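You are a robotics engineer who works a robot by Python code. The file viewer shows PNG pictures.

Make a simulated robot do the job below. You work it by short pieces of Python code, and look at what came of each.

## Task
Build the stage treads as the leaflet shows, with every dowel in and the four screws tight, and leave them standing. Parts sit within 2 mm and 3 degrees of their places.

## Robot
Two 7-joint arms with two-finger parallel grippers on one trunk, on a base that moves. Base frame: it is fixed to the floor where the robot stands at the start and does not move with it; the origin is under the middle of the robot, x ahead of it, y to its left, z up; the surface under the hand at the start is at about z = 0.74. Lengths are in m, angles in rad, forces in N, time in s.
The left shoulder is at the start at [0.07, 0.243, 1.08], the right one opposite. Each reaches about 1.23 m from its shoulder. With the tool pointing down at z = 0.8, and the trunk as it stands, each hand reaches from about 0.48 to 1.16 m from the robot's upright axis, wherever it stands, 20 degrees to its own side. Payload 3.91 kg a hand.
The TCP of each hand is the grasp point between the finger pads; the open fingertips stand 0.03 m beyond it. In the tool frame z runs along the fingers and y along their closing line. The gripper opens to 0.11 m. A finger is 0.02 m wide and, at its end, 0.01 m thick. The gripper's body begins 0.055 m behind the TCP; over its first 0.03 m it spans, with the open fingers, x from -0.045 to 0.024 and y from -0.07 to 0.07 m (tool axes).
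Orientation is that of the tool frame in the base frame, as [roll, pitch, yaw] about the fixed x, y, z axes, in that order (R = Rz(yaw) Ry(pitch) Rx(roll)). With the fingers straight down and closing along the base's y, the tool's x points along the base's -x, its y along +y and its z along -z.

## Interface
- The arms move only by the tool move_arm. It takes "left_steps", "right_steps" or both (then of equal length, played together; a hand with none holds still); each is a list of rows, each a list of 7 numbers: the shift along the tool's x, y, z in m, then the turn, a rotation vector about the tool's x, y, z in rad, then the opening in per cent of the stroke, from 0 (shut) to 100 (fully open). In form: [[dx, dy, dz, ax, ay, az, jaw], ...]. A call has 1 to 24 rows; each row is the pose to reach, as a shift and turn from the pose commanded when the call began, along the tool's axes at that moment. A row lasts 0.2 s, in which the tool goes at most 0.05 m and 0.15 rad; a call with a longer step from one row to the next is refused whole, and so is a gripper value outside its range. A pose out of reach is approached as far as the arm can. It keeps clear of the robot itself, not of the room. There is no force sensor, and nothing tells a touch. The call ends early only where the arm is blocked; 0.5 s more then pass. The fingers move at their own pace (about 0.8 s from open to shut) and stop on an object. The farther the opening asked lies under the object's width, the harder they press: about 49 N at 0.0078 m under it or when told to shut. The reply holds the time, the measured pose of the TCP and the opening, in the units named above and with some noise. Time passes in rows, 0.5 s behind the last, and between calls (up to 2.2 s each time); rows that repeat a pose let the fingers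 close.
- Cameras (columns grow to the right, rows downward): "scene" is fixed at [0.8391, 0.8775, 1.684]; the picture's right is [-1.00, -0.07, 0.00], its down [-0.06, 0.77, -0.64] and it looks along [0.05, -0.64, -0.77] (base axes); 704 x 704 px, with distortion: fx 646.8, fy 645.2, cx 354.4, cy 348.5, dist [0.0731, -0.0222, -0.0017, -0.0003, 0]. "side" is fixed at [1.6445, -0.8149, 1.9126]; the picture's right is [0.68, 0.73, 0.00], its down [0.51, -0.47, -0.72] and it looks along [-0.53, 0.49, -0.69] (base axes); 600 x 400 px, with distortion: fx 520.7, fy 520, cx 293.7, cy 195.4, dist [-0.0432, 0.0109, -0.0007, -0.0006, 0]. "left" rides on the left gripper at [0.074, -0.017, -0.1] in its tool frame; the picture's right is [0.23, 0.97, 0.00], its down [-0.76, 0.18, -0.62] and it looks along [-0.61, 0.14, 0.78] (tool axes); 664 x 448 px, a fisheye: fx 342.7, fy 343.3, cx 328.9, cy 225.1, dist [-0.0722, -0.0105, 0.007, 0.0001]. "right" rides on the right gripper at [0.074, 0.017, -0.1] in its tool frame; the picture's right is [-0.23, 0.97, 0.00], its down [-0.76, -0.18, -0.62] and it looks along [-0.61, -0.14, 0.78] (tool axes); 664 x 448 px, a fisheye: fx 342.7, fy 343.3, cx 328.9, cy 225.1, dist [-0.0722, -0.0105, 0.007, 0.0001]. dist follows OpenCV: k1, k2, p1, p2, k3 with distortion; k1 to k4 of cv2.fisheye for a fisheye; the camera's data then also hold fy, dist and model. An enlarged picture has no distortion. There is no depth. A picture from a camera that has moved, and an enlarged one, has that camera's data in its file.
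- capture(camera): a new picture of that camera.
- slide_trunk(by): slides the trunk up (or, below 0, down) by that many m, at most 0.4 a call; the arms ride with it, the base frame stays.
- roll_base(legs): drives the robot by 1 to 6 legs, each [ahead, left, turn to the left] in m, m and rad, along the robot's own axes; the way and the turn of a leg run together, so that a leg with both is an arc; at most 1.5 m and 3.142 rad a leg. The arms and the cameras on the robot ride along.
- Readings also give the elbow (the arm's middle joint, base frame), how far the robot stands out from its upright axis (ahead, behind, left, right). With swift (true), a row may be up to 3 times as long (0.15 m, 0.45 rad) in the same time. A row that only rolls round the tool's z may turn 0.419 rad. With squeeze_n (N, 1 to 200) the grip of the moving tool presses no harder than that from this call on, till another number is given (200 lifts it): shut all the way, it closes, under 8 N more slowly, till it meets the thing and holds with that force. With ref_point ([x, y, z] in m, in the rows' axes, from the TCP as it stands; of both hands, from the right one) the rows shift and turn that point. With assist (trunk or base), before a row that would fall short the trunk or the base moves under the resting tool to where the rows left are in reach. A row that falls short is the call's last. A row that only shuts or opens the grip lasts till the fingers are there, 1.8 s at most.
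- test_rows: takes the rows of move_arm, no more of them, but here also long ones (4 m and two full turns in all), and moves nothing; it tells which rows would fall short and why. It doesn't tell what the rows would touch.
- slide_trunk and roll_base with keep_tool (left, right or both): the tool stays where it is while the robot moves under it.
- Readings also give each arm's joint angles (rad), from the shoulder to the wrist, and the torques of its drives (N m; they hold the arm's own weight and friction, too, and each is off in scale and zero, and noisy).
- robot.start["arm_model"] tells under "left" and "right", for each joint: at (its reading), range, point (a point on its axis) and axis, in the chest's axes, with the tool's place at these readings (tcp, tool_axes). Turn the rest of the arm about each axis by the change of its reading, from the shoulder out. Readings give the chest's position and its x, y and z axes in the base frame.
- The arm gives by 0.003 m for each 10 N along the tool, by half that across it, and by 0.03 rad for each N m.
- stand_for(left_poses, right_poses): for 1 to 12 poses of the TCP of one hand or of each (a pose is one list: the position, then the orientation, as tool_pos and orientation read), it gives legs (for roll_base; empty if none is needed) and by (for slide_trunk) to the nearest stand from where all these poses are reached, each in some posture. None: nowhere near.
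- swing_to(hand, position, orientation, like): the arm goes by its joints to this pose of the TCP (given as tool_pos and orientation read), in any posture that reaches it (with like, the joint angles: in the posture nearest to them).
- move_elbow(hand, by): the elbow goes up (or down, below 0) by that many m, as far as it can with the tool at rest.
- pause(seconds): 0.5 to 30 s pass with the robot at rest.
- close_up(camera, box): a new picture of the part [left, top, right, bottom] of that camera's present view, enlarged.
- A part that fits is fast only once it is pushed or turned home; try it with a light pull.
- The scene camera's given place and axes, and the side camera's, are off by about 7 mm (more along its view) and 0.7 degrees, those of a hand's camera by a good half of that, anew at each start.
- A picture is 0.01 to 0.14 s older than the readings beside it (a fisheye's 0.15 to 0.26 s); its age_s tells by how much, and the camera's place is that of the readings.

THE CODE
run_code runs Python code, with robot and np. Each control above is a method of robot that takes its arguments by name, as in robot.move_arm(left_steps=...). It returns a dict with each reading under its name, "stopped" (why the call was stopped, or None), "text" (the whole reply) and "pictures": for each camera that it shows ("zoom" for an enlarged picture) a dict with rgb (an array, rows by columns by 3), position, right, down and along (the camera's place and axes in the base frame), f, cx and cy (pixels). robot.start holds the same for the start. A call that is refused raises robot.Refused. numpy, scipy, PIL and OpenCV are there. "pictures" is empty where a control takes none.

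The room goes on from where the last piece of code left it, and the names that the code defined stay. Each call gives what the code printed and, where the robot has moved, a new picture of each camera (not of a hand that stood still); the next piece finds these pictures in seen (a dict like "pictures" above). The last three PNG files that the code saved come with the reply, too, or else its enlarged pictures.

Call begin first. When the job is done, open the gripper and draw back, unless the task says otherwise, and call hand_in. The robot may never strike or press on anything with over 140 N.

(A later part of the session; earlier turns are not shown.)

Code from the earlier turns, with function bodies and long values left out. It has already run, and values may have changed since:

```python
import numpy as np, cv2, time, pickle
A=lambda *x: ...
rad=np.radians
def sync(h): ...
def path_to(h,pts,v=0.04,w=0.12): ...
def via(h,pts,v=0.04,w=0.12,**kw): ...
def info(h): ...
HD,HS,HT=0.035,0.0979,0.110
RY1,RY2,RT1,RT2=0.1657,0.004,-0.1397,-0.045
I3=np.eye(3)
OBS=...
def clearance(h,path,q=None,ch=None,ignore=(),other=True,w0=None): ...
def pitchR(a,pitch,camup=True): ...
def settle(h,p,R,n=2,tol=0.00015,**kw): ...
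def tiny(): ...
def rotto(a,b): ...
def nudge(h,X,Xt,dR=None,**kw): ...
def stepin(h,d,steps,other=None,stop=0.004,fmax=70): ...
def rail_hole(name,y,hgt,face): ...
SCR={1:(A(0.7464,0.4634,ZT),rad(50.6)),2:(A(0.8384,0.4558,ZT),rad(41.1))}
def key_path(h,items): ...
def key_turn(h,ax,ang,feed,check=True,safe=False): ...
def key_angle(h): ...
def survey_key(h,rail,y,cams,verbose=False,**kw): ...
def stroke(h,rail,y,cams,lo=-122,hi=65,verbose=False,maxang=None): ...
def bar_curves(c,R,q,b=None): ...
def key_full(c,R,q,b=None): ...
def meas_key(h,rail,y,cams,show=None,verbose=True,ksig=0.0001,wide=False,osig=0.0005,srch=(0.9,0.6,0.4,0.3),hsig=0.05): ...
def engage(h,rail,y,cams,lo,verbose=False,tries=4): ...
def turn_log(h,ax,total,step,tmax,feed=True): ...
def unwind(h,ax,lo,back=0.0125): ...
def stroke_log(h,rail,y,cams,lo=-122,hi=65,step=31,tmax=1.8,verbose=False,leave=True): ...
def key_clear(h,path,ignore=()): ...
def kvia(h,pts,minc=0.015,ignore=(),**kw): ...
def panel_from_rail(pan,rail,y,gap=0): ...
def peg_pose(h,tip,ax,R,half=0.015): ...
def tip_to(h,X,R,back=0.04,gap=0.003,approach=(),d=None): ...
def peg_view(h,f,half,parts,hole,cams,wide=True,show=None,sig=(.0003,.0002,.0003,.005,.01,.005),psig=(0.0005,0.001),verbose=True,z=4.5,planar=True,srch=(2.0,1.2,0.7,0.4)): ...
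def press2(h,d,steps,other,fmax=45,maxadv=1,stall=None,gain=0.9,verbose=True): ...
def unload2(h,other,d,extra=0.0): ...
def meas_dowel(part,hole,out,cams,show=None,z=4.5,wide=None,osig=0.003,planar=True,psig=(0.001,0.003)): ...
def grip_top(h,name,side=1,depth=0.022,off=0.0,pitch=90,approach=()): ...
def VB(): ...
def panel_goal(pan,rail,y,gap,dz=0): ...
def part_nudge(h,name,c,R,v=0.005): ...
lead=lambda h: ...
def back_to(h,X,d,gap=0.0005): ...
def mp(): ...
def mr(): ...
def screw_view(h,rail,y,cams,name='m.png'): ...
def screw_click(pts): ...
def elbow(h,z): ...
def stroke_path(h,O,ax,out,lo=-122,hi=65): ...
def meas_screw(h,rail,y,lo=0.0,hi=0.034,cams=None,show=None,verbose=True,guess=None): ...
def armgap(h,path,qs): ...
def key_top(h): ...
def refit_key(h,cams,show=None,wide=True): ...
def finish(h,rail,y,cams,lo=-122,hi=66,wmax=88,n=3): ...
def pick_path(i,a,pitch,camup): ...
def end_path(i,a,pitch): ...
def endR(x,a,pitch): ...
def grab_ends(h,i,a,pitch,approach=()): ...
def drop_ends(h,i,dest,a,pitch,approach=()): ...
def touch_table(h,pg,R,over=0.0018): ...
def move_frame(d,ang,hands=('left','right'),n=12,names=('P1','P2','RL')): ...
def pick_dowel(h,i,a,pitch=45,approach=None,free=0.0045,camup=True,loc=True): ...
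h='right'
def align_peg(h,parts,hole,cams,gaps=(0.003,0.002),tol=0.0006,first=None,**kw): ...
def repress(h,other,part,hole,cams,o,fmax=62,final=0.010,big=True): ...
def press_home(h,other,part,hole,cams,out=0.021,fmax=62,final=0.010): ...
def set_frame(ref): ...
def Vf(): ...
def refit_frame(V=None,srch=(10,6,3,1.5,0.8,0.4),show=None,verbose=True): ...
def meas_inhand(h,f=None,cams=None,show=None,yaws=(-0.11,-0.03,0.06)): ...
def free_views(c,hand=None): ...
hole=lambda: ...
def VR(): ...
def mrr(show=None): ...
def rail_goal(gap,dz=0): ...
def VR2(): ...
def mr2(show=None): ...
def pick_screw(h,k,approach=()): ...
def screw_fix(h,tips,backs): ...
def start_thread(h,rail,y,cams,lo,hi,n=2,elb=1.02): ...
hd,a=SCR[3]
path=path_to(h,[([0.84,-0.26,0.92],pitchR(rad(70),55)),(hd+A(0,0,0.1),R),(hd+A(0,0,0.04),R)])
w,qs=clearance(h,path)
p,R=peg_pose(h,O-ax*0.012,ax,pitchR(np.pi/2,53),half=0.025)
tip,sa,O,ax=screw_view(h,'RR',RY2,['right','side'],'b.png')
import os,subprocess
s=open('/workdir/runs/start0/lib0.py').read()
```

View /workdir/runs/start0/lib1.py

```text
     1	
     2	# world frame W = table aligned (u,v,z).  W = Rz(+TH) * base
     3	TH=rad(16.8); WB=Rz(TH)
     4	if 'ST' not in globals(): ST={}; CMD={}; HE={'left':np.zeros(6),'right':np.zeros(6)}; FX={'scene':np.zeros(6),'side':np.zeros(6)}; LAST={}
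     5	def upd(r):
     6	    for k,v in r.items():
     7	        if k not in('pictures',): ST[k]=v
     8	    for c,p in r.get('pictures',{}).items(): LAST[c]=p
     9	    return r
    10	def pose(h,r=None):
    11	    r=r or ST; return WB@A(r[h+'_tool_pos']), WB@rpy2R(r[h+'_orientation'])
    12	def P(h): return pose(h)[0]
    13	def RR(h): return pose(h)[1]
    14	def width(h): return ST[h+'_gripper_width']
    15	def Q(h): return A(ST[h+'_joint angles'])
    16	def base():
    17	    x,y,a=ST['robot x, y, heading']; p=WB@A(x,y,0); return A(p[0],p[1],a+TH)
    18	def sync(h):
    19	    p,R=pose(h); CMD[h]=[p,R,CMD[h][2] if h in CMD else 100.]
    20	def wcam(p,cam):
    21	    """camera dict in W with calibration applied (offset in camera axes)"""
    22	    q=dict(p); R=WB@camR(p); pos=WB@A(p['position']); q['raw']=(pos,R); q['cam']=cam
    23	    return recal(q)
    24	def recal(q,e=None):
    25	    q=dict(q); pos,R=q['raw']
    26	    if e is None: e=HE[q['cam']] if q['cam'] in HE else FX[q['cam']]
    27	    q['position']=pos+R@e[:3]; R2=R@rv2R(e[3:]); q['right'],q['down'],q['along']=R2.T; return q
    28	def cap(cam):
    29	    p=robot.capture(camera=cam)['pictures'][cam]; q=wcam(p,cam); LAST[cam]=p
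    30	    if cam in HE: q['tool']=pose(cam)
    31	    return q
    32	def zoom(cam,box,name=None,scale=1):
    33	    p=robot.close_up(camera=cam,box=[int(round(b)) for b in box])['pictures']['zoom']; q=wcam(p,cam)
    34	    if cam in HE: q['tool']=pose(cam)
    35	    if name: save(p['rgb'],name,scale)
    36	    return q
    37	SIZE={'scene':(704,704),'side':(600,400),'left':(664,448),'right':(664,448)}
    38	CT={}
    39	for _h in('left','right'):
    40	    _p=robot.start['pictures'][_h]; _R=rpy2R(robot.start[_h+'_orientation'])
    41	    CT[_h]=(_R.T@(A(_p['position'])-A(robot.start[_h+'_tool_pos'])),_R.T@camR(_p))
    42	def camnow(cam,tool=None):
    43	    p={k:v for k,v in robot.start['pictures'][cam].items() if k!='rgb'}
    44	    q=wcam(p,cam)
    45	    if cam in HE:
    46	        t,R=tool or pose(cam); q['raw']=(t+R@CT[cam][0],R@CT[cam][1]); q=recal(q)
    47	    return q
    48	def look(cam,X,z=6,name=None,scale=1):
    49	    uv=proj(camnow(cam),A(X)); W,H=SIZE[cam]; w=W/z; h=(H/z if cam=='side' else w)
    50	    h=min(h,H); x0=np.clip(uv[0]-w/2,0,W-w); y0=np.clip(uv[1]-h/2,0,H-h)
    51	    return zoom(cam,[x0,y0,x0+w,y0+h],name,scale)
    52	def toolR(z,y=None,x=None):
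    53	    z=unit(z)
    54	    if y is not None: y=A(y); y=unit(y-z*(y@z)); x=np.cross(y,z)
    55	    else: x=A(x); x=unit(x-z*(x@z)); y=np.cross(z,x)
    56	    return np.stack([x,y,z],1)
    57	def down(yaw=0,tilt=0):
    58	    """fingers down, closing along v (yaw 0), camera on the robot side; tilt>0: fingers point away from the camera side"""
    59	    return Rz(rad(yaw))@Ry(-rad(tilt))@np.diag([-1.,1,-1])
    60	def interp(p0,R0,p1,R1,v=0.04,w=0.12,n=None):
    61	    dv=R2rv(R0.T@R1); n=n or max(1,int(np.ceil(max(np.linalg.norm(p1-p0)/v,np.linalg.norm(dv)/w)-1e-9)))
    62	    return [(p0+(p1-p0)*i/n,R0@rv2R(dv*i/n)) for i in range(1,n+1)]
    63	def rows_of(h,path):
    64	    p0,R0,j0=CMD[h]; out=[]
    65	    for s in path:
    66	        j=s[2] if len(s)>2 and s[2] is not None else j0; j0=j
    67	        out.append([float(x) for x in [*(R0.T@(s[0]-p0)),*R2rv(R0.T@s[1]),j]])
    68	    return out
    69	class Stop(Exception): pass
    70	def play(paths,ok=False,**kw):
    71	    n=max(len(p) for p in paths.values())
    72	    paths={h:list(p)+[p[-1]]*(n-len(p)) for h,p in paths.items()}
    73	    i=0
    74	    while i<n:
    75	        k=min(24,n-i)
    76	        for h,p in paths.items():
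    77	            for m in range(k):
    78	                if np.linalg.norm(R2rv(CMD[h][1].T@p[i+m][1]))>2.9: k=max(m,1); break
    79	        args={h+'_steps':rows_of(h,p[i:i+k]) for h,p in paths.items()}
    80	        r=upd(robot.move_arm(**args,**kw))
    81	        for h,p in paths.items(): CMD[h]=[p[i+k-1][0].copy(),p[i+k-1][1].copy(),args[h+'_steps'][-1][6]]
    82	        if r['stopped']:
    83	            for h in paths: sync(h)
    84	            print('STOPPED',r['stopped'])
    85	            if not ok: raise Stop(r['stopped'])
    86	            return r
    87	        i+=k
    88	    return r
    89	def path_to(h,pts,v=0.04,w=0.12):
    90	    p0,R0,_=CMD[h]; path=[]
    91	    for s in pts:
    92	        p1=p0 if s[0] is None else A(s[0]); R1=R0 if len(s)<2 or s[1] is None else s[1]; j=s[2] if len(s)>2 else None
    93	        path+=[(a,b,j) for a,b in interp(p0,R0,p1,R1,v,w)]; p0,R0=p1,R1
    94	    return path
    95	def go(h,p=None,R=None,jaw=None,v=0.04,w=0.12,**kw): return play({h:path_to(h,[(p,R,jaw)],v,w)},**kw)
    96	def via(h,pts,v=0.04,w=0.12,**kw): return play({h:path_to(h,pts,v,w)},**kw)
    97	def rel(h,d,v=0.04,**kw): return go(h,CMD[h][0]+A(d),v=v,**kw)
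    98	def jaw(h,mm,**kw): return play({h:[(CMD[h][0],CMD[h][1],float(np.clip(mm/1.1,0,100)))]},**kw)
    99	def err(h):
   100	    p,R=pose(h); return (p-CMD[h][0])*1000, R2rv(R@CMD[h][1].T)*1000
   101	def settle(h,p,R,n=2,tol=0.00015):
   102	    for i in range(n):
   103	        pm,Rm=pose(h); dp=A(p)-pm; dR=R@Rm.T
   104	        if np.linalg.norm(dp)<tol and np.linalg.norm(R2rv(dR))<0.002: break
   105	        go(h,CMD[h][0]+dp,dR@CMD[h][1])
   106	def wait(s=0.5): return upd(robot.pause(seconds=s))
   107	def info(h):
   108	    p,R=pose(h); e=err(h)
   109	    print(h,'p',p,'z',R[:,2].round(3),'x',R[:,0].round(3),'w %.1f'%(width(h)*1000),'err',e[0].round(1),e[1].round(0),'q',Q(h).round(2),'elb',(WB@A(ST[h+'_elbow'])).round(2))
   110	def trunk(by,**kw):
   111	    r=upd(robot.slide_trunk(by=by,**kw)); sync('left'); sync('right')
   112	    if r['stopped']: print('STOPPED',r['stopped'])
   113	    return r
   114	def drive(u,v,hd=0,**kw):
   115	    """straight translation plus turn as separate legs; hd in degrees (W)"""
   116	    b=base(); da=(rad(hd)-b[2]+np.pi)%(2*np.pi)-np.pi; legs=[]; a=b[2]
   117	    if abs(da)>0.01: legs.append([0,0,float(da)]); a+=da
   118	    d=Rz(-a)@A(u-b[0],v-b[1],0)
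   119	    if np.linalg.norm(d)>0.005: legs.append([float(d[0]),float(d[1]),0])
   120	    r=upd(robot.roll_base(legs=legs,**kw)); sync('left'); sync('right')
   121	    if r['stopped']: print('STOPPED',r['stopped'])
   122	    print('base',base()); return r
   123	def swing(h,p,R,like=None):
   124	    kw={} if like is None else {'like':[float(x) for x in like]}
   125	    r=upd(robot.swing_to(hand=h,position=[float(x) for x in WB.T@A(p)],orientation=[float(x) for x in R2rpy(WB.T@R)],**kw))
   126	    if r['stopped']: print('STOPPED',r['stopped']); sync(h)
   127	    else: CMD[h]=[A(p),R,CMD[h][2]]
   128	    return r
   129	def test(h,pts):
   130	    r=robot.test_rows(**{h+'_steps':rows_of(h,[(A(s[0]),s[1]) for s in pts])}); return r['text']
   131	# own kinematics
   132	AM=robot.start['arm_model']
   133	def chest(): return WB@A(ST['chest position']), WB@A(ST['chest axes']).T
   134	def fk(h,q,ch=None):
   135	    m=AM[h]; cp,cR=ch or chest(); R=cR.copy(); t=cp.copy(); pts=[]; axs=[]
   136	    for i in range(7):
   137	        a=unit(m['axis'][i]); pt=A(m['point'][i]); pts.append(R@pt+t); axs.append(R@a)
   138	        Ri=rv2R(a*(q[i]-m['at'][i])); t=R@(pt-Ri@pt)+t; R=R@Ri
   139	    return R@A(m['tcp'])+t, R@A(m['tool_axes']).T, np.array(pts), np.array(axs)
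   140	def jac(h,q,ch=None):
   141	    p,R,pts,axs=fk(h,q,ch); return np.vstack([np.cross(axs,p-pts).T,axs.T])
   142	def ik(h,p,R,q0,ch=None,wq=0.01,margin=0.05):
   143	    lo,hi=A(AM[h]['range']).T; q=np.clip(A(q0),lo+margin,hi-margin); q0=A(q0)
   144	    for it in range(80):
   145	        pp,RR_,pts,axs=fk(h,q,ch); e=np.r_[A(p)-pp,0.3*R2rv(R@RR_.T)]
   146	        if np.linalg.norm(e)<1e-4: break
   147	        J=np.vstack([np.cross(axs,pp-pts).T,0.3*axs.T]); free=np.ones(7)
   148	        for _ in range(3):
   149	            Jf=J*free; dq=Jf.T@np.linalg.solve(Jf@Jf.T+1e-4*np.eye(6),e)
   150	            bad=((q+dq>hi-margin)&(q>hi-margin-1e-6))|((q+dq<lo+margin)&(q<lo+margin+1e-6))
   151	            if not bad.any(): break
   152	            free[bad]=0
   153	        s=np.abs(dq).max()
   154	        q=np.clip(q+dq*min(1,0.4/max(s,1e-9)),lo+margin,hi-margin)
   155	    return q,np.linalg.norm(e)
   156	def mosaic(ims,name='m.png',cols=2,size=None):
   157	    ims=[i['rgb'] if isinstance(i,dict) else np.asarray(i) for i in ims]
   158	    if size: ims=[cv2.resize(i,(size,int(i.shape[0]*size/i.shape[1])),interpolation=cv2.INTER_AREA if size<i.shape[1] else cv2.INTER_CUBIC) for i in ims]
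   159	    H=max(i.shape[0] for i in ims); W=max(i.shape[1] for i in ims); rows=(len(ims)+cols-1)//cols
   160	    M=np.zeros((rows*H,cols*W,3),np.uint8)
   161	    for k,i in enumerate(ims): M[k//cols*H:k//cols*H+i.shape[0],k%cols*W:k%cols*W+i.shape[1]]=i
   162	    save(M,name)
   163	def rectify(q,o,ex,ey,w,h,res):
   164	    """image of plane patch: origin o (top-left), ex to right, ey downward"""
   165	    xs,ys=np.meshgrid(np.arange(int(round(w/res)))*res,np.arange(int(round(h/res)))*res)
   166	    X=A(o)+xs.reshape(-1,1)*A(ex)+ys.reshape(-1,1)*A(ey); uv=proj(q,X)
   167	    uv[((X-q['position'])@q['along'])<0.01]=-10
   168	    uv=uv.reshape(xs.shape+(2,)).astype(np.float32)
   169	    return cv2.remap(q['rgb'],uv[...,0],uv[...,1],cv2.INTER_CUBIC)
   170	
   171	KNOWN=('stopped','text','clock','pictures','trunk travel left (down, up)','robot x, y, heading','stands out','chest position','chest axes')
   172	def odd(r): return {k:v for k,v in r.items() if k not in KNOWN and not k.startswith(('left_','right_')) and 'joints allow' not in k}
   173	def play(paths,ok=False,check=True,**kw):
   174	    n=max(len(p) for p in paths.values())
   175	    paths={h:list(p)+[p[-1]]*(n-len(p)) for h,p in paths.items()}
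   176	    i=0
   177	    while i<n:
   178	        k=min(24,n-i)
   179	        for h,p in paths.items():
   180	            for m in range(k):
   181	                if np.linalg.norm(R2rv(CMD[h][1].T@p[i+m][1]))>2.9: k=max(m,1); break
   182	        args={h+'_steps':rows_of(h,p[i:i+k]) for h,p in paths.items()}
   183	        big=max(max(np.abs(A(a)[:,:3]).max()/0.01,np.abs(A(a)[:,3:6]).max()/0.05) for a in args.values())>1
   184	        if check and big:
   185	            t=robot.test_rows(**args)['text']
   186	            if 'fall short' in t: raise Stop('precheck: '+t)
   187	        r=upd(robot.move_arm(**args,**kw))
   188	        for h,p in paths.items(): CMD[h]=[p[i+k-1][0].copy(),p[i+k-1][1].copy(),args[h+'_steps'][-1][6]]
   189	        o=odd(r)
   190	        if o: print('NOTE',o)
   191	        if r['stopped'] or any('reach' in x or 'short' in x for x in o):
   192	            for h in paths: sync(h)
   193	            print('STOPPED',r['stopped'])
   194	            if not ok: raise Stop(str(r['stopped'])+str(o))
   195	            return r
   196	        i+=k
   197	    return r
   198	
   199	def feat(im):
   200	    f=im.astype(np.float32); g=f.mean(2); r=f[...,0]-f[...,1]
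   201	    g=np.log(g+15)*60
   202	    F=np.dstack([g,r,r*0]); return cv2.GaussianBlur(F,(0,0),1.2)-cv2.GaussianBlur(F,(0,0),14)
   203	def patch(q,c,s,res,z): return rectify(q,[c[0]+s/2,c[1]+s/2,z],[0,-1,0],[-1,0,0],s+res,s+res,res)
   204	def ncc(img,tpl):
   205	    M=cv2.matchTemplate(img,tpl,cv2.TM_CCOEFF_NORMED); _,mx,_,(x,y)=cv2.minMaxLoc(M)
   206	    if not(0<x<M.shape[1]-1 and 0<y<M.shape[0]-1): return None
   207	    dx=(M[y,x-1]-M[y,x+1])/(2*(M[y,x-1]-2*mx+M[y,x+1])); dy=(M[y-1,x]-M[y+1,x])/(2*(M[y-1,x]-2*mx+M[y+1,x]))
   208	    return x+dx-(M.shape[1]-1)/2,y+dy-(M.shape[0]-1)/2,mx
   209	def inside(q,X,m=12):
   210	    uv=proj(q,X); H,W=q['rgb'].shape[:2]; return m<uv[0]<W-m and m<uv[1]<H-m and (A(X)-q['position'])@q['along']>0
   211	def find_lm(q,lm,z,search=0.012,thr=0.85,res=0.0003,off=(0,0)):
   212	    c=lm['X'][:2]+A(off)
   213	    if not inside(q,[*c,z],25): return None
   214	    pt=patch(q,c,0.018+2*search,res,z); m=ncc(feat(pt),lm['tpl'])
   215	    if m is None or m[2]<thr: return None
   216	    return proj(q,[c[0]-m[1]*res,c[1]-m[0]*res,z]),m[2]
   217	
   218	def zoom(cam,box,name=None,scale=1):
   219	    p=robot.close_up(camera=cam,box=[int(round(b)) for b in box])['pictures']['zoom']; q=wcam(p,cam)
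   220	    if cam in HE: q['tool']=pose(cam); q['q']=Q(cam)
   221	    if name: save(p['rgb'],name,scale)
   222	    return q
   223	
```

View /workdir/runs/start0/lib2.py

```text
     1	
     2	from scipy.ndimage import map_coordinates, gaussian_filter1d
     3	# a model = list of curves; curve = dict(P (n,3), T (n,3), N list of face normals (visible if any faces the camera) or None, name)
     4	def seg(a,b,N=None,step=0.006,name='e',trim=0.002,n=None):
     5	    L=np.linalg.norm(b-a); n=n or 24; t=np.linspace(trim/L,1-trim/L,n)[:,None]
     6	    return dict(P=a+(b-a)*t,T=np.tile((b-a)/L,(n,1)),N=N,name=name)
     7	def perp(nv):
     8	    nv=unit(nv); e=np.cross(nv,[0.31,0.53,0.79]); e=unit(e); return e,np.cross(nv,e)
     9	def circ(c,nv,r,name='h',n=20,N='face'):
    10	    e1,e2=perp(nv); a=np.linspace(0,2*np.pi,n,endpoint=False)[:,None]
    11	    return dict(P=c+r*(np.cos(a)*e1+np.sin(a)*e2),T=-np.sin(a)*e1+np.cos(a)*e2,N=[unit(nv)] if isinstance(N,str) else N,name=name)
    12	def boxm(c,R,dim,n=24,name='e'):
    13	    out=[]; hd=A(dim)/2
    14	    for k in range(3):
    15	        i,j=(k+1)%3,(k+2)%3
    16	        for si in(-1,1):
    17	            for sj in(-1,1):
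    18	                m=c+R[:,i]*si*hd[i]+R[:,j]*sj*hd[j]
    19	                out.append(seg(m-R[:,k]*hd[k],m+R[:,k]*hd[k],[R[:,i]*si,R[:,j]*sj],name=name,n=n if dim[k]>0.03 else 5))
    20	    return out
    21	def cylm(a,b,r,cam,name='c',n=14,trim=0.0005):
    22	    ax=unit(b-a); d=cam-a; d=d-ax*(d@ax); D=np.linalg.norm(d); d/=D; s=np.cross(ax,d); out=[]
    23	    for sg in(-1,1):
    24	        o=r*(d*r/D+sg*s*np.sqrt(1-(r/D)**2)); out.append(seg(a+o,b+o,None,name=name,n=n,trim=trim))
    25	    return out
    26	def flat(curves,q,th=0.08):
    27	    P=np.vstack([c['P'] for c in curves]); T=np.vstack([c['T'] for c in curves]); vis=[]; nm=[]
    28	    for c in curves:
    29	        d=q['position']-c['P']; d/=np.linalg.norm(d,axis=1)[:,None]
    30	        v=np.ones(len(d),bool) if c['N'] is None else np.max([d@n for n in c['N']],0)>th
    31	        if 'mask' in c: v=v&c['mask']
    32	        vis.append(v); nm+=[c['name']]*len(d)
    33	    return P,T,np.concatenate(vis),np.array(nm)
    34	def limg(q):
    35	    if '_l' not in q: q['_l']=cv2.GaussianBlur(np.sqrt(q['rgb'].astype(np.float32)+10)*16,(0,0),0.7)
    36	    return q['_l']
    37	def edges(q,P,T,vis,srch,ming=2.5):
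    38	    uv=proj(q,P); t=proj(q,P+T*1e-4)-uv; t/=np.linalg.norm(t,axis=1)[:,None]+1e-12; nr=np.stack([-t[:,1],t[:,0]],1)
    39	    H,W=q['rgb'].shape[:2]; m=3
    40	    ok=vis&(uv[:,0]>m)&(uv[:,0]<W-m)&(uv[:,1]>m)&(uv[:,1]<H-m)&(((P-q['position'])@q['along'])>0.01)
    41	    s=np.arange(-srch-1,srch+1.01,0.5); I=limg(q); prof=0
    42	    for dt in(-1.5,0,1.5):
    43	        g=(uv[:,None,:]+nr[:,None,:]*s[None,:,None]+t[:,None,:]*dt).astype(np.float32); g=np.nan_to_num(np.clip(g,-1e4,1e4))
    44	        prof=prof+cv2.remap(I,g[...,0],g[...,1],cv2.INTER_LINEAR,borderMode=cv2.BORDER_REPLICATE)/3
    45	    G=np.linalg.norm(prof[:,2:]-prof[:,:-2],axis=2)/np.sqrt(3); s2=s[1:-1]
    46	    Gw=G*np.exp(-0.5*(s2/(0.8*srch))**2); pk=np.zeros_like(G,bool); pk[:,1:-1]=(G[:,1:-1]>=G[:,2:])&(G[:,1:-1]>=G[:,:-2])
    47	    k=np.clip(np.argmax(Gw*pk,1),1,len(s2)-2); i=np.arange(len(k)); a,b,c=G[i,k-1],G[i,k],G[i,k+1]
    48	    off=s2[k]+0.5*np.clip((a-c)/(2*(a-2*b+c)-1e-9),-1,1); ok&=(b>ming)&pk[i,k]
    49	    return uv+nr*off[:,None],nr,ok,b
    50	def fit(model,x0,views,sig=None,srch=(12,6,3,2),show=None,verbose=True,ming=2.5,mask=None):
    51	    """model(x,q)->curves; sig prior sigma per parameter"""
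    52	    x=A(x0).copy(); x0=x.copy(); sig=np.full(len(x),0.02) if sig is None else A(sig)
    53	    for sr in srch:
    54	        data=[]
    55	        for q in views:
    56	            P,T,vis,nm=flat(model(x,q),q)
    57	            if mask: vis=vis&mask(P,q)
    58	            pt,nr,ok,g=edges(q,P,T,vis,sr,ming); data.append((pt,nr,ok,vis))
    59	        def f(y):
    60	            xx=x0+y*sig; r=[]
    61	            for q,(pt,nr,ok,vis) in zip(views,data):
    62	                if ok.any():
    63	                    P=np.vstack([c['P'] for c in model(xx,q)])[ok]; r.append(((proj(q,P)-pt[ok])*nr[ok]).sum(1))
    64	            return np.concatenate(r) if r else np.zeros(0)
    65	        y=(x-x0)/sig; r=f(y); J=np.stack([(f(y+np.eye(len(y))[k]*1e-3)-r)/1e-3 for k in range(len(y))],1); y1=y.copy()
    66	        for it in range(25):
    67	            rr=r+J@(y1-y); sc=max(0.5,sr*0.6**it); w=1/(1+(rr/sc)**2)**(1 if it<8 else 2)
    68	            H=J.T@(J*w[:,None])+np.eye(len(y)); y1=y1-np.linalg.solve(H,J.T@(w*rr)+y1)
    69	        x=x0+y1*sig
    70	    rr=r+J@(y1-y); sd=np.sqrt(np.diag(np.linalg.inv(H)))*sig; k=0; inl=[]; ims=[]
    71	    for q,(pt,nr,ok,vis) in zip(views,data):
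    72	        n=ok.sum(); good=np.abs(rr[k:k+n])<1.0; k+=n; inl.append((int(good.sum()),int(n)))
    73	        if show:
    74	            im=q['rgb'].copy(); P,T,vis2,nm=flat(model(x,q),q); uv=proj(q,P); gd=np.zeros(len(P),bool); gd[np.where(ok)[0][good]]=True
    75	            for a,v,g in zip(uv,vis,gd):
    76	                if v and abs(a).max()<3000: cv2.circle(im,(int(round(a[0]*8)),int(round(a[1]*8))),10,(0,255,0) if g else (255,0,0),-1,cv2.LINE_AA,3)
    77	            ims.append(im)
    78	    if show: mosaic(ims,show,cols=min(len(ims),3 if len(ims)!=4 else 2),size=500 if len(ims)>2 else None)
    79	    if verbose: print('fit inliers',inl,'sd',(sd*1000).round(2))
    80	    fit.sd=sd; fit.inl=inl
    81	    return x
    82	def maptri(a,b):
    83	    S=camnow('scene'); D=camnow('side'); w=lambda p:A(1.27-p[1]/1000,1.08-p[0]/1000,ZT)
    84	    return tri([(S,proj(S,w(a))),(D,proj(D,w(b)))])[0]
    85	
    86	PW,PH,TT=0.3228,0.2813,0.018; RL,RH=0.3495,0.132; HD,HS,HT=0.035,0.0979,0.110; RY1,RY2,RT1,RT2=0.1657,0.004,-0.1397,-0.045
    87	def panel_curves(c,R,W=PW,H=PH,hd=HD,hs=HS,ht=HT,T=TT,rd=0.004,rs=0.0025,holes=True):
    88	    cv=boxm(c,R,(W,T,H))
    89	    if holes:
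    90	        for s in(-1,1):
    91	            cv+=[circ(c+R@A(s*W/2,0,hd-H/2),R[:,0]*s,rd),circ(c+R@A(s*W/2,0,hs-H/2),R[:,0]*s,rs),circ(c+R@A(s*ht,0,H/2),R[:,2],rd)]
    92	    return cv
    93	def rail_curves(c,R,side,L=RL,H=RH,y1=RY1,y2=RY2,hd=HD,hs=HS,t1=RT1,t2=RT2,T=TT,rd=0.0038,rs=0.0035,rc=0.0051):
    94	    cv=boxm(c,R,(T,L,H)); s=-1 if side=='L' else 1
    95	    for y in(y1,y2):
    96	        cv+=[circ(c+R@A(-s*T/2,y,hd-H/2),-s*R[:,0],rd),circ(c+R@A(-s*T/2,y,hs-H/2),-s*R[:,0],rs),circ(c+R@A(s*T/2,y,hs-H/2),s*R[:,0],rc)]
    97	    for y in(t1,t2): cv.append(circ(c+R@A(0,y,H/2),R[:,2],rd))
    98	    return cv
    99	def grid(im,res,x0,y0,step=0.01,lab=2):
   100	    im=im.copy(); H,W=im.shape[:2]; ov=im.copy()
   101	    for k in range(int(np.ceil(x0/step)),int((x0+W*res)/step)+1):
   102	        x=int(round((k*step-x0)/res)); cv2.line(ov,(x,0),(x,H),(255,255,0) if k else (255,0,0),1)
   103	        if k%lab==0: cv2.putText(im,'%d'%round(k*step*1000),(x+2,12),0,0.4,(255,0,255),1); cv2.putText(ov,'%d'%round(k*step*1000),(x+2,12),0,0.4,(255,0,255),1)
   104	    for k in range(int(np.ceil(y0/step)),int((y0+H*res)/step)+1):
   105	        y=int(round((k*step-y0)/res)); cv2.line(ov,(0,y),(W,y),(255,255,0) if k else (255,0,0),1)
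   106	        if k%lab==0: cv2.putText(im,'%d'%round(k*step*1000),(2,y-2),0,0.4,(255,0,255),1); cv2.putText(ov,'%d'%round(k*step*1000),(2,y-2),0,0.4,(255,0,255),1)
   107	    return cv2.addWeighted(im,0.72,ov,0.28,0)
   108	def planeview(q,o,ex,ey,xr,yr,res,step=0.01,lab=2):
   109	    im=rectify(q,A(o)+A(ex)*xr[0]+A(ey)*yr[0],ex,ey,xr[1]-xr[0],yr[1]-yr[0],res)
   110	    return grid(im,res,xr[0],yr[0],step,lab) if step else im
   111	
   112	def topview(q,c,s,res,z,step=0.005): 
   113	    return planeview(q,[c[0],c[1],z],[0,-1,0],[-1,0,0],(-s/2,s/2),(-s/2,s/2),res,step)
   114	def seg_small(q,c,kind,s=0.08,res=0.0002):
   115	    z=ZT+0.004; im=patch(q,c,s,res,z).astype(np.float32); valid=im.max(2)>0; bg=np.median(im[valid],0)
   116	    if kind=='dowel': m=((im[...,0]-im[...,2])>0.28*im[...,0])&(im[...,0]>1.08*im[...,1])&(im[...,1]>0.6*im[...,0])&(im[...,0]>70)
   117	    else:
   118	        g=im.mean(2); hp=np.abs(g-cv2.GaussianBlur(g,(0,0),4)); m=((cv2.GaussianBlur(hp,(0,0),3)>9)|(g<0.45*bg.mean()))&valid
   119	    m=cv2.morphologyEx(m.astype(np.uint8),cv2.MORPH_CLOSE,np.ones((7,7))); m=cv2.morphologyEx(m,cv2.MORPH_OPEN,np.ones((9,9)))
   120	    n,lab,st,cen=cv2.connectedComponentsWithStats(m); N=im.shape[0]
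   121	    ks=[k for k in range(1,n) if st[k,4]>1500]
   122	    k=min(ks,key=lambda k:np.linalg.norm(cen[k]-N/2)); ys,xs=np.where(lab==k)
   123	    X=np.stack([c[0]+s/2-ys*res,c[1]+s/2-xs*res],1); mu=X.mean(0); w,V=np.linalg.eigh(np.cov(X.T)); d=V[:,1]; t=(X-mu)@d
   124	    return mu+d*(t.max()+t.min())/2,np.arctan2(d[1],d[0]),t.max()-t.min()
   125	DL,DR,DC=0.030,0.004,0.0012
   126	def dowel_curves(c,ax,q,L=None,r=None,ch=None,name='d'):
   127	    L=L or DL; r=r or DR; ch=ch or DC; ax=unit(ax); cam=q['position']; cv=cylm(c-ax*(L/2-ch),c+ax*(L/2-ch),r,cam,name=name)
   128	    for s in(-1,1):
   129	        e=circ(c+s*ax*L/2,ax*s,r-ch,name=name,n=16,N=None); radial=(e['P']-(c+s*ax*L/2))/(r-ch); d=cam-e['P']; d/=np.linalg.norm(d,axis=1)[:,None]
   130	        f=d@(ax*s); g=((radial+ax*s)*d).sum(1)/1.414; e['mask']=(f*g<0); cv.append(e)
   131	        e=circ(c+s*ax*(L/2-ch),ax*s,r,name=name,n=16,N=None); f=(radial*d).sum(1); e['mask']=(f*g<0); cv.append(e)
   132	    return cv
   133	def hdir(a): return A(np.cos(a),np.sin(a),0)
   134	def loc_dowel(c,views=None,show=None,verbose=False):
   135	    V=views or [look('scene',[*c[:2],ZT],6),look('side',[*c[:2],ZT],6)]; best=[]; V2=[]
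   136	    for q in V:
   137	        try:
   138	            s=seg_small(q,c,'dowel')
   139	            if 0.022<s[2]<0.040 and np.linalg.norm(s[0]-A(c[:2]))<0.025: best.append(s); V2.append(q)
   140	        except Exception as e: pass
   141	    if not best: raise Stop('dowel not seen')
   142	    mu=np.mean([b[0] for b in best],0); a=np.angle(np.mean([np.exp(2j*b[1]) for b in best]))/2
   143	    x=fit(lambda x,q:dowel_curves(A(x[0],x[1],ZT+DR),hdir(x[2]),q),[*mu,a],V2,sig=[.002,.002,.1],srch=(4,3,2),show=show,verbose=verbose)
   144	    return x
   145	
   146	I3=np.eye(3)
   147	if 'OBS' not in globals(): OBS={}
   148	def sdbox(X,b):
   149	    c,R,dim=b; d=np.abs((X-c)@R)-A(dim)/2; return np.linalg.norm(np.maximum(d,0),axis=-1)+np.minimum(d.max(-1),0)
   150	def _bp(x0,x1,y0,y1,z0,z1,s=0.012):
   151	    g=[np.linspace(a,b,max(2,int(np.ceil((b-a)/s))+1)) for a,b in((x0,x1),(y0,y1),(z0,z1))]; X=np.stack(np.meshgrid(*g),-1).reshape(-1,3)
   152	    return X[((X==[x0,y0,z0])|(X==[x1,y1,z1])).any(1)]
   153	def handpts(h):
   154	    s=1 if h=='right' else -1; ys=sorted((s*0.0,s*0.036))
   155	    P=[_bp(-0.024,0.024,-0.057,0.057,-0.106,-0.054),_bp(-0.046,-0.024,-0.025,0.025,-0.097,-0.058),_bp(0.064,0.098,ys[0],ys[1],-0.135,-0.099),_bp(0.03,0.07,ys[0],ys[1]*0.6,-0.143,-0.12)]
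   156	    a=np.linspace(0,2*np.pi,16,endpoint=False)
   157	    for z,r in((-0.11,.036),(-0.135,.036),(-0.16,.038),(-0.175,.044),(-0.19,.047),(-0.21,.042),(-0.228,.025)): P.append(np.stack([r*np.cos(a),r*np.sin(a),z+0*a],1))
   158	    return np.vstack(P)
   159	HP={h:handpts(h) for h in('left','right')}
   160	def fingerboxes(p,R,w):
   161	    return [(p+R@A(0,s*(w/2+0.0053),0.015),R,(0.0205,0.0106,0.030)) for s in(-1,1)]+[(p+R@A(0,s*(w/2+0.007),-0.027),R,(0.0215,0.014,0.056)) for s in(-1,1)]
   162	def handboxes(h,p=None,R=None,w=None):
   163	    if p is None: p,R=pose(h)
   164	    w=width(h) if w is None else w; s=1 if h=='right' else -1
   165	    return fingerboxes(p,R,w)+[(p+R@A(0,0,-0.08),R,(0.048,0.114,0.052)),(p+R@A(-0.035,0,-0.078),R,(0.022,0.05,0.04)),(p+R@A(0,0,-0.17),R,(0.08,0.08,0.13))]
   166	def fingerpts(w): return np.vstack([_bp(-0.01,0.01,*sorted((s*w/2,s*(w/2+0.0105))),0,0.03,0.01) for s in(-1,1)]+[_bp(-0.01,0.01,*sorted((s*w/2,s*(w/2+0.014))),-0.054,0,0.012) for s in(-1,1)])
   167	def armpts(pts):
   168	    X=[pts[2]+(pts[3]-pts[2])*t for t in np.linspace(0,1,8)]+[pts[3]+(pts[5]-pts[3])*t for t in np.linspace(0,1,14)[1:]]
   169	    return np.array(X),np.r_[np.full(7,0.065),0.068,np.linspace(0.06,0.046,13)]
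   170	def clearance(h,path,q=None,ch=None,ignore=(),other=True,w0=None):
   171	    q=Q(h) if q is None else q; off=(P(h)-fk(h,Q(h))[0]); worst={}; w=width(h) if w0 is None else w0; qs=[]
   172	    obs={k:[b] for k,b in OBS.items() if k not in ignore}
   173	    if other:
   174	        o='left' if h=='right' else 'right'; obs['otherhand']=handboxes(o)
   175	    for i,s in enumerate(path):
   176	        q,e=ik(h,s[0]-off,s[1],q,ch); qs.append(q); pts=fk(h,q,ch)[2]+off; X,r=armpts(pts); Hh=s[0]+HP[h]@s[1].T
   177	        if len(s)>2 and s[2] is not None: w=s[2]*0.0011
   178	        Fg=s[0]+fingerpts(w)@s[1].T
   179	        for k,bs in obs.items():
   180	            for b in bs:
   181	                for part,d in(('arm',(sdbox(X,b)-r).min()),('hand',sdbox(Hh,b).min()),('finger',sdbox(Fg,b).min())):
   182	                    if d<worst.get((part,k),(9,))[0]: worst[(part,k)]=(round(float(d),4),i)
   183	        if e>0.002: worst[('ik','fail')]=(-1,i)
   184	    return worst,qs
   185	if '_play' not in globals() or play.__name__=='play': _play=play
   186	def playc(paths,ignore=(),touch=(),tight=0.004,safe=True,**kw):
   187	    if safe:
   188	        for h,p in paths.items():
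   189	            w,qs=clearance(h,p,ignore=ignore,other=len(paths)==1)
   190	            bad={k:v for k,v in w.items() if (k[0]=='arm' and v[0]<0.008) or (k[0]=='hand' and v[0]<tight) or (k[0]=='finger' and v[0]<0.001 and k[1] not in touch and touch!='all')}
   191	            if bad: raise Stop('clearance %s %s of %d'%(h,bad,len(p)))
   192	    return _play(paths,**kw)
   193	play=playc
   194	def pitchR(a,pitch,camup=True):
   195	    d=hdir(a); z=d*np.cos(rad(pitch))-A(0,0,1)*np.sin(rad(pitch)); x=d*np.sin(rad(pitch))+A(0,0,1)*np.cos(rad(pitch))
   196	    return toolR(z,x=x if camup else -x)
   197	def corner(camup=True): return A(-0.0096 if camup else 0.0096,0,0.0296)
   198	
   199	def occl(P,cam,boxes,shrink=0.0004):
   200	    out=np.zeros(len(P),bool)
   201	    for c,R,dim in boxes:
   202	        o=(cam-c)@R; d=(P-c)@R-o; hd=A(dim)/2-shrink; d=np.where(np.abs(d)<1e-12,1e-12,d)
   203	        t1=(-hd-o)/d; t2=(hd-o)/d; tn=np.minimum(t1,t2).max(1); tf=np.maximum(t1,t2).min(1)
   204	        out|=(tn<tf)&(tn<0.999)&(tf>0)
   205	    return out
   206	def armboxes(h):
   207	    pts=fk(h,Q(h))[2]+(P(h)-fk(h,Q(h))[0]); out=[]
   208	    for a,b,r in((pts[2],pts[3],0.065),(pts[3],pts[5],0.055)):
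   209	        e1,e2=perp(b-a); out.append(((a+b)/2,np.stack([e1,e2,unit(b-a)],1),(2*r,2*r,np.linalg.norm(b-a)+r)))
   210	    return out
   211	def occmask(skip=(),extra=()):
   212	    bx=[b for k,b in OBS.items() if k not in skip and k not in('table','leaflet','blue','green')]+list(extra)
   213	    hb={h:[(c,R,A(d)+0.002) for c,R,d in handboxes(h)] for h in('left','right')}; ab={h:armboxes(h) for h in hb}
   214	    def m(P,q):
   215	        b=list(bx)
   216	        for h in hb: b+=hb[h][:5] if q['cam']==h else hb[h]+ab[h]
   217	        return ~occl(P,q['position'],b)
   218	    return m
   219	def part_curves(name,c,R):
   220	    if name[0]=='P': return panel_curves(c,R)
   221	    if name[0]=='R': return rail_curves(c,R,name[1])
   222	    return boxm(c,R,OBS[name][2])
   223	def fitpart(name,views,c=None,R=None,srch=(10,5,3,2),planar=False,show=None,sig=0.005,sr=0.03,verbose=True,ming=2.5):
   224	    c=OBS[name][0] if c is None else A(c); R=OBS[name][1] if R is None else R
   225	    s=[sig,sig,1e-5,1e-5,1e-5,sr] if planar else [sig]*3+[sr]*3
   226	    x=fit(lambda x,q:part_curves(name,c+x[:3],rv2R(x[3:])@R),np.zeros(6),views,sig=s,srch=srch,show=show,mask=occmask([name]),verbose=verbose,ming=ming)
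   227	    OBS[name]=(c+x[:3],rv2R(x[3:])@R,OBS[name][2])
   228	    if verbose: print(name,OBS[name][0],'moved',(x*1000).round(1))
   229	    return OBS[name]
   230	def shift(name,d): OBS[name]=(OBS[name][0]+A(d),)+OBS[name][1:]
[796 lines total]
```

View /workdir/runs/start0/lib2.py

```text
   230	def shift(name,d): OBS[name]=(OBS[name][0]+A(d),)+OBS[name][1:]
   231	
   232	def chest_at(u,v,hd=0,z=None):
   233	    z=chest()[0][2] if z is None else z; R=Rz(rad(hd)); return A(u,v,z)+R@A(0.012,0,0),R@Ry(0.009)
   234	def selfclear(h,pts,ch):
   235	    X,r=armpts(pts); c,R=ch; d=(X[4:]-c)@R
   236	    return float((np.hypot(d[:,0],d[:,1]*0.8)-0.16-r[4:]).min())
   237	def postures(h,path,ch=None,n=30,ignore=(),top=3,seed=0,verbose=True,other=False):
   238	    ch=ch or chest(); rng=np.random.default_rng(seed); lo,hi=A(AM[h]['range']).T; out=[]
   239	    for t in range(n):
   240	        q0=Q(h) if t==0 else np.r_[rng.uniform([-0.3,0.0,-2.3,0.8],[2.0,1.9,-0.2,2.3]),rng.uniform(lo[4:],hi[4:])*0.8]
   241	        q,e=ik(h,path[0][0],path[0][1],q0,ch,margin=0.15)
   242	        if e>1e-3 or any(np.abs(q-o[1]).max()<0.25 for o in out): continue
   243	        w,qs=clearance(h,path,q,ch,ignore=ignore,other=other); qs=np.array(qs)
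   244	        if ('ik','fail') in w: continue
   245	        mg=np.minimum(qs-lo,hi-qs).min(0); jump=np.abs(np.diff(qs,axis=0)).max() if len(qs)>1 else 0
   246	        cl=min([v[0] for k,v in w.items() if k[0]=='arm']+[1]); sc=min(selfclear(h,fk(h,qq,ch)[2],ch) for qq in qs[::3])
   247	        score=min(mg.min(),0.5)+min(np.abs(qs[:,5]).min(),0.6)*0.5+min(cl,0.06)*8+min(sc,0.05)*8-jump*0.5
   248	        out.append((score,q,qs[-1],mg.min(),int(mg.argmin())+1,np.abs(qs[:,5]).min(),cl,sc,jump))
   249	    out.sort(key=lambda o:-o[0])
   250	    if verbose:
   251	        for o in out[:top]: print(' %.2f'%o[0],o[1].round(2),'->',o[2].round(2),'marg %.2f j%d j6 %.2f clr %.3f self %.2f jump %.2f'%o[3:])
   252	        if not out: print(' none')
   253	    return out
   254	def arc(p,R,c,axis,ang,n,d=(0,0,0)):
   255	    return [(c+rv2R(unit(axis)*ang*i/n)@(p-c)+A(d)*i/n,rv2R(unit(axis)*ang*i/n)@R,None) for i in range(1,n+1)]
   256	def line(p0,R0,p1,R1=None,v=0.04,w=0.12): return [(a,b,None) for a,b in interp(A(p0),R0,A(p1),R0 if R1 is None else R1,v,w)]
   257	
   258	HELD={}
   259	def attach(h,name,tool=None):
   260	    p,R=tool or pose(h); c,Rp,d=OBS[name]; HELD[h]=(name,R.T@(c-p),R.T@Rp)
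   261	def follow(h):
   262	    name,t,Rr=HELD[h]; p,R=pose(h); OBS[name]=(p+R@t,R@Rr,OBS[name][2]); return OBS[name]
   263	def tool_for(h,c,Rp):
   264	    name,t,Rr=HELD[h]; R=Rp@Rr.T; return A(c)-R@t,R
   265	def corners(b):
   266	    c,R,d=b; return np.array([c+R@(A(i,j,k)*A(d)/2) for i in(-1,1) for j in(-1,1) for k in(-1,1)])
   267	
   268	def settle(h,p,R,n=2,tol=0.00015,**kw):
   269	    for i in range(n):
   270	        pm,Rm=pose(h); dp=A(p)-pm; dR=R@Rm.T
   271	        if np.linalg.norm(dp)<tol and np.linalg.norm(R2rv(dR))<0.002: break
   272	        go(h,CMD[h][0]+dp,dR@CMD[h][1],safe=False)
   273	def descend(h,d,step=0.001,over=0.0012,maxd=0.02,verbose=True,**kw):
   274	    d=unit(d); p0=P(h); c0=CMD[h][0].copy(); n=0; out=[]
   275	    while n*step<maxd-1e-9:
   276	        n+=1; go(h,c0+d*step*n,safe=False,**kw); adv=(P(h)-p0)@d; lag=step*n-adv; out.append(round(float(adv*1000),1))
   277	        if lag>over: break
   278	    if verbose: print('advance',out,'lag %.1f'%(lag*1000))
   279	    return adv,lag
   280	
   281	def pick_small(h,c,a,pitch=45,camup=True,op=20,sq=200,hover=0.05,press=0.0012,approach=None):
   282	    """c: table point for the low finger corner; a: direction of the free end"""
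   283	    R=pitchR(a,pitch,camup); pg=A(c[0],c[1],ZT)-R@corner(camup)
   284	    via(h,(approach or [])+[(pg+A(0,0,hover),R,op/1.1),(pg+A(0,0,0.012),R)]); sync(h); settle(h,pg+A(0,0,0.012),R,2,tol=0.0005)
   285	    rel(h,[0,0,-0.008],v=0.008,safe=False); descend(h,[0,0,-1],0.001,0.0018,0.009); rel(h,[0,0,0.0018-press],safe=False)
   286	    jaw(h,0,squeeze_n=sq,safe=False); t=pose(h); w=width(h)
   287	    rel(h,[0,0,0.03],v=0.015,safe=False); print('grip %.1f %.1f'%(w*1000,width(h)*1000)); return t
   288	
   289	DC=0.0015; DR=0.00395
   290	def axR(ax): e1,e2=perp(ax); return np.stack([e1,e2,unit(ax)],1)
   291	def jfit(objs,views,srch=(10,5,3,2),show=None,skip=(),verbose=True,camsig=(0.0008,0.0015),ming=2.5,extra=()):
   292	    """objs: list of dict(f=curves(c,R,q), c,R,sig[6]); hand cameras get a free offset"""
   293	    hc=sorted(set(q['cam'] for q in views if q['cam'] in HE)); n=6*len(objs)
   294	    cpos={h:[q for q in views if q['cam']==h][0]['position'] for h in hc}
   295	    def model(x,q):
   296	        out=[]
   297	        for k,o in enumerate(objs):
   298	            c=o['c']+x[6*k:6*k+3]; R=rv2R(x[6*k+3:6*k+6])@o['R']
   299	            if q['cam'] in hc:
   300	                e=x[n+6*hc.index(q['cam']):][:6]; Re=rv2R(e[3:]); c=cpos[q['cam']]+Re.T@(c-cpos[q['cam']]-e[:3]); R=Re.T@R
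   301	            out+=o['f'](c,R,q)
   302	        return out
   303	    sig=np.concatenate([A(o['sig']) for o in objs]+[A([camsig[0]]*3+[camsig[1]]*3) for h in hc])
   304	    x=fit(model,np.zeros(len(sig)),views,sig=sig,srch=srch,show=show,mask=occmask(skip,extra),verbose=False,ming=ming)
   305	    if verbose: print('inl',fit.inl,'| d',[(x[k:k+6]*1000).round(1).tolist() for k in range(0,len(x),6)],'| sd',[(fit.sd[k:k+6]*1000).round(2).tolist() for k in range(0,n,6)])
   306	    jfit.cam={h:x[n+6*k:n+6*k+6] for k,h in enumerate(hc)}
   307	    return [(o['c']+x[6*k:6*k+3],rv2R(x[6*k+3:6*k+6])@o['R']) for k,o in enumerate(objs)]
   308	def o_dowel(c,ax,s=0.0015,sr=0.03): return dict(f=lambda c,R,q:dowel_curves(c,R[:,2],q),c=A(c),R=axR(ax),sig=[s]*3+[sr]*3)
   309	def o_part(name,s=0.001,sr=0.004,planar=False,n=24):
   310	    sig=[s,s,1e-5,1e-5,1e-5,sr] if planar else [s]*3+[sr]*3
   311	    return dict(f=lambda c,R,q:part_curves(name,c,R),c=OBS[name][0],R=OBS[name][1],sig=sig)
   312	def rotto(a,b):
   313	    a=unit(a); b=unit(b); c=np.cross(a,b); s=np.linalg.norm(c)
   314	    return I3 if s<1e-9 else rv2R(c/s*np.arctan2(s,a@b))
   315	def nudge(h,X,Xt,dR=None,**kw):
   316	    """move the commanded pose so that the carried point X goes to Xt, turning by dR about it"""
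   317	    dR=I3 if dR is None else dR; p=P(h); pn=A(Xt)+dR@(p-A(X)); kw.setdefault('safe',False)
   318	    return go(h,CMD[h][0]+(pn-p),dR@CMD[h][1],**kw)
   319	def panel_hole(name,side,hgt):
   320	    c,R,_=OBS[name]; s=side*np.sign(R[:,0]@A(0,1,0)); return c+R@A(s*PW/2,0,hgt-PH/2),-s*R[:,0]
   321	
   322	def jpath(h,q0,q1,p1,R1,n=None,p0=None,R0=None):
   323	    if p0 is None: p0,R0=CMD[h][:2]
   324	    a=fk(h,q0); b=fk(h,q1); o0=p0-a[0]; o1=A(p1)-b[0]; r0=R2rv(R0@a[1].T); r1=R2rv(R1@b[1].T)
   325	    def at(t):
   326	        f=fk(h,q0+(q1-q0)*t); return (f[0]+o0*(1-t)+o1*t, rv2R(r0*(1-t)+r1*t)@f[1], None)
   327	    n=n or max(2,int(np.abs(q1-q0).max()/0.25))
   328	    while True:
   329	        S=[at(i/n) for i in range(n+1)]
   330	        if all(np.linalg.norm(s[0]-t[0])<0.045 and np.linalg.norm(R2rv(s[1].T@t[1]))<0.14 for s,t in zip(S,S[1:])): return S[1:]
   331	        n+=1
   332	def jclear(h,q0,q1,path,ignore=()):
   333	    worst={}; n=len(path); o='left' if h=='right' else 'right'; obs={k:[b] for k,b in OBS.items() if k not in ignore}; obs['otherhand']=handboxes(o); obs['otherarm']=armboxes(o)
   334	    for i,s in enumerate(path):
   335	        f=fk(h,q0+(q1-q0)*(i+1)/n); X,r=armpts(f[2]+s[0]-f[0]); Hh=s[0]+np.vstack([HP[h],fingerpts(width(h))])@s[1].T
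   336	        for k,bs in obs.items():
   337	            for b in bs:
   338	                for part,d in(('arm',(sdbox(X,b)-r).min()),('hand',sdbox(Hh,b).min())):
   339	                    if d<worst.get((part,k),(9,))[0]: worst[(part,k)]=(round(float(d),3),i)
   340	    return worst
   341	def jgo(h,p,R,like,mode='swing',minc=0.02,ignore=(),dry=False):
   342	    off=P(h)-fk(h,Q(h))[0]; q1,e=ik(h,A(p)-off,R,A(like),margin=0.04)
   343	    if e>0.002: raise Stop('no ik')
   344	    path=jpath(h,Q(h),q1,p,R); w=jclear(h,Q(h),q1,path,ignore); bad={k:v for k,v in w.items() if v[0]<minc}
   345	    if dry: print(q1.round(2),len(path),{k:v for k,v in w.items() if v[0]<0.08}); return
   346	    if bad: raise Stop('jclear %s of %d'%(bad,len(path)))
   347	    if mode=='swing': swing(h,p,R,q1)
   348	    else: _play({h:path})
   349	    if np.abs(Q(h)-q1).max()>0.5: print('posture differs',Q(h).round(2),q1.round(2))
   350	
   351	def fit(model,x0,views,sig=None,srch=(12,6,3,2),show=None,verbose=True,ming=2.5,mask=None,mm=False):
   352	    x=A(x0).copy(); x0=x.copy(); sig=np.full(len(x),0.02) if sig is None else A(sig)
   353	    for sr in srch:
   354	        data=[]; sg=[]; sr_=[]
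   355	        for q in views:
   356	            P,T,vis,nm=flat(model(x,q),q)
   357	            if mask: vis=vis&mask(P,q)
   358	            uv=proj(q,P); H_,W_=q['rgb'].shape[:2]; dep=(P-q['position'])@q['along']; inv=vis&(uv[:,0]>0)&(uv[:,0]<W_)&(uv[:,1]>0)&(uv[:,1]<H_)&(dep>0.01)
   359	            ppm=q['f']/np.median(dep[inv])/1000 if inv.any() else 1
   360	            s=max(2.,round(sr*ppm)) if mm else sr
   361	            pt,nr,ok,g=edges(q,P,T,vis,s,ming if ppm<6 else ming*0.7); data.append((pt,nr,ok,vis)); sg.append(np.full(ok.sum(),np.hypot(0.5,0.07*ppm))); sr_.append(np.full(ok.sum(),s))
   362	        sg=np.concatenate(sg); sr_=np.concatenate(sr_)
   363	        def f(y):
   364	            xx=x0+y*sig; r=[]
   365	            for q,(pt,nr,ok,vis) in zip(views,data):
   366	                if ok.any():
   367	                    P=np.vstack([c['P'] for c in model(xx,q)])[ok]; r.append(((proj(q,P)-pt[ok])*nr[ok]).sum(1))
   368	            return np.concatenate(r) if r else np.zeros(0)
   369	        y=(x-x0)/sig; r=f(y); J=np.stack([(f(y+np.eye(len(y))[k]*1e-3)-r)/1e-3 if sig[k]>2e-5 else r*0 for k in range(len(y))],1); y1=y.copy()
   370	        for it in range(25):
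   371	            rr=r+J@(y1-y); sc=np.maximum(sg*1.2,sr_*0.6**it); w=1/(1+(rr/sc)**2)**(1 if it<8 else 2)/(2*sg)**2
   372	            H=J.T@(J*w[:,None])+np.eye(len(y)); y1=y1-np.linalg.solve(H,J.T@(w*rr)+y1)
   373	        x=x0+y1*sig
   374	    rr=(r+J@(y1-y))/sg; C=np.linalg.inv(H)*np.outer(sig,sig); sd=np.sqrt(np.diag(C)); k=0; inl=[]; ims=[]
   375	    for q,(pt,nr,ok,vis) in zip(views,data):
   376	        n=ok.sum(); good=np.abs(rr[k:k+n])<2.0; k+=n; inl.append((int(good.sum()),int(n)))
   377	        if show:
   378	            im=q['rgb'].copy(); P,T,vis2,nm=flat(model(x,q),q); uv=proj(q,P); gd=np.zeros(len(P),bool); gd[np.where(ok)[0][good]]=True
   379	            for a,v,g,dp in zip(uv,vis,gd,(P-q['position'])@q['along']):
   380	                if v and dp>0.01 and abs(a).max()<3000: cv2.circle(im,(int(round(a[0]*8)),int(round(a[1]*8))),10,(0,255,0) if g else (255,0,0),-1,cv2.LINE_AA,3)
   381	            ims.append(im)
   382	    if show: mosaic(ims,show,cols=min(len(ims),3 if len(ims)!=4 else 4),size=(500 if len(ims)!=4 else 390))
   383	    if verbose: print('fit inliers',inl,'sd',(sd*1000).round(2))
   384	    fit.sd=sd; fit.inl=inl; fit.C=C
   385	    return x
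   386	def part_curves(name,c,R,q=None):
   387	    n=90 if (q is not None and q['cam'] in HE) else 30
   388	    if name[0]=='P': cv=panel_curves(c,R)
   389	    elif name[0]=='R': cv=rail_curves(c,R,name[1])
   390	    else: cv=boxm(c,R,OBS[name][2])
   391	    return boxm(c,R,OBS[name][2],n=n)+cv[12:]
   392	def o_part(name,s=0.001,sr=0.004,planar=False):
   393	    sig=[s,s,1e-5,1e-5,1e-5,sr] if planar else [s]*3+[sr]*3
   394	    return dict(f=lambda c,R,q:part_curves(name,c,R,q),c=OBS[name][0],R=OBS[name][1],sig=sig)
   395	def jfit(objs,views,srch=(2.5,1.5,0.8,0.4),show=None,skip=(),verbose=True,camsig=(0.0006,0.0012),ming=2.5,extra=()):
   396	    """objs: dict(f,c,R,sig[6], hand=h optional: pose rides with that hand's error); hand cameras get a free offset"""
   397	    hc=sorted(set([q['cam'] for q in views if q['cam'] in HE]+[o['hand'] for o in objs if o.get('hand')])); n=6*len(objs)
   398	    cpos={h:P(h) for h in hc}
   399	    def world(x,k):
   400	        o=objs[k]; c=o['c']+o.get('B',I3)@x[6*k:6*k+3]; R=rv2R(o.get('B',I3)@x[6*k+3:6*k+6])@o['R']
   401	        if o.get('hand'):
   402	            h=o['hand']; e=x[n+6*hc.index(h):][:6]; Re=rv2R(e[3:]); c=cpos[h]+e[:3]+Re@(c-cpos[h]); R=Re@R
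   403	        return c,R
   404	    def model(x,q):
   405	        out=[]
   406	        for k,o in enumerate(objs):
   407	            c,R=world(x,k)
   408	            if q['cam'] in hc:
   409	                e=x[n+6*hc.index(q['cam']):][:6]; Re=rv2R(e[3:]); c=cpos[q['cam']]+Re.T@(c-cpos[q['cam']]-e[:3]); R=Re.T@R
   410	            out+=o['f'](c,R,q)
   411	        return out
   412	    sig=np.concatenate([A(o['sig']) for o in objs]+[A([camsig[0]]*3+[camsig[1]]*3) for h in hc])
   413	    x=fit(model,np.zeros(len(sig)),views,sig=sig,srch=srch,show=show,mask=occmask(skip,extra),verbose=False,ming=ming,mm=True)
   414	    if verbose: print('inl',fit.inl,'| d',*[(x[k:k+6]*1000).round(1).tolist() for k in range(0,len(x),6)],'| sd',*[(fit.sd[k:k+3]*1000).round(2).tolist() for k in range(0,len(x),6)])
   415	    jfit.tool={h:(cpos[h]+x[n+6*k:n+6*k+3],rv2R(x[n+6*k+3:n+6*k+6])@RR(h)) for k,h in enumerate(hc)}
   416	    return [world(x,k) for k in range(len(objs))]
   417	def zoom(cam,box,name=None,scale=1):
   418	    p=robot.close_up(camera=cam,box=[int(round(b)) for b in box])['pictures']['zoom']; q=wcam(p,cam)
   419	    if cam in HE:
   420	        t,R=pose(cam); q['tool']=(t,R); q['q']=Q(cam); q['given']=(q['position'],camR(q))
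   421	        q['position']=t+R@MT[cam][0]; q['right'],q['down'],q['along']=(R@MT[cam][1]).T
   422	    if name: save(p['rgb'],name,scale)
   423	    return q
   424	def o_held(h,f,t,ax,sig):
   425	    """slim part in hand h: centre t, axis ax in tool frame; sig in tool axes"""
   426	    p,R=pose(h); return dict(f=f,c=p+R@t,R=R@axR(ax),sig=sig,B=R,hand=h)
   427	f_dowel=lambda c,R,q:dowel_curves(c,R[:,2],q)
   428	
   429	INH={}
   430	def meas_peg(h,f,half,parts,hole,cams,show=None,sig=(.0007,.0005,.0007,.01,.02,.01),z=4.5,srch=(2.5,1.5,0.8,0.4),verbose=True,psig=(0.0002,0.001),planar=False):
   431	    t,ax=INH[h]; p,R=pose(h); H,hax=hole(); X=(p+R@(t+ax*half)+H)/2
   432	    V=[look(c,X,z if c==h else 6) for c in cams]
   433	    r=jfit([o_held(h,f,t,ax,sig)]+[o_part(n,*psig,planar=planar) for n in parts],V,show=show,srch=srch,verbose=verbose)
   434	    for n,(c,Rp) in zip(parts,r[1:]): OBS[n]=(c,Rp,OBS[n][2])
   435	    dc,dR=r[0]; pt,Rt=jfit.tool[h]; INH[h]=(Rt.T@(dc-pt),Rt.T@dR[:,2]); H,hax=hole(); tip=dc+dR[:,2]*half; meas_peg.V=V
   436	    if verbose: print('tip-hole',((tip-H)*1000).round(2),'axis err',(np.cross(hax,dR[:,2])*1000).round(0),'inhand',(INH[h][0]*1000).round(1),INH[h][1].round(3))
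   437	    return tip,dR[:,2],H,hax
   438	def stepin(h,d,steps,other=None,stop=0.004):
   439	    d=unit(d); p0=P(h); c0=CMD[h][0].copy(); o0=P(other) if other else None; out=[]; s=0
   440	    for st in steps:
[796 lines total]
```

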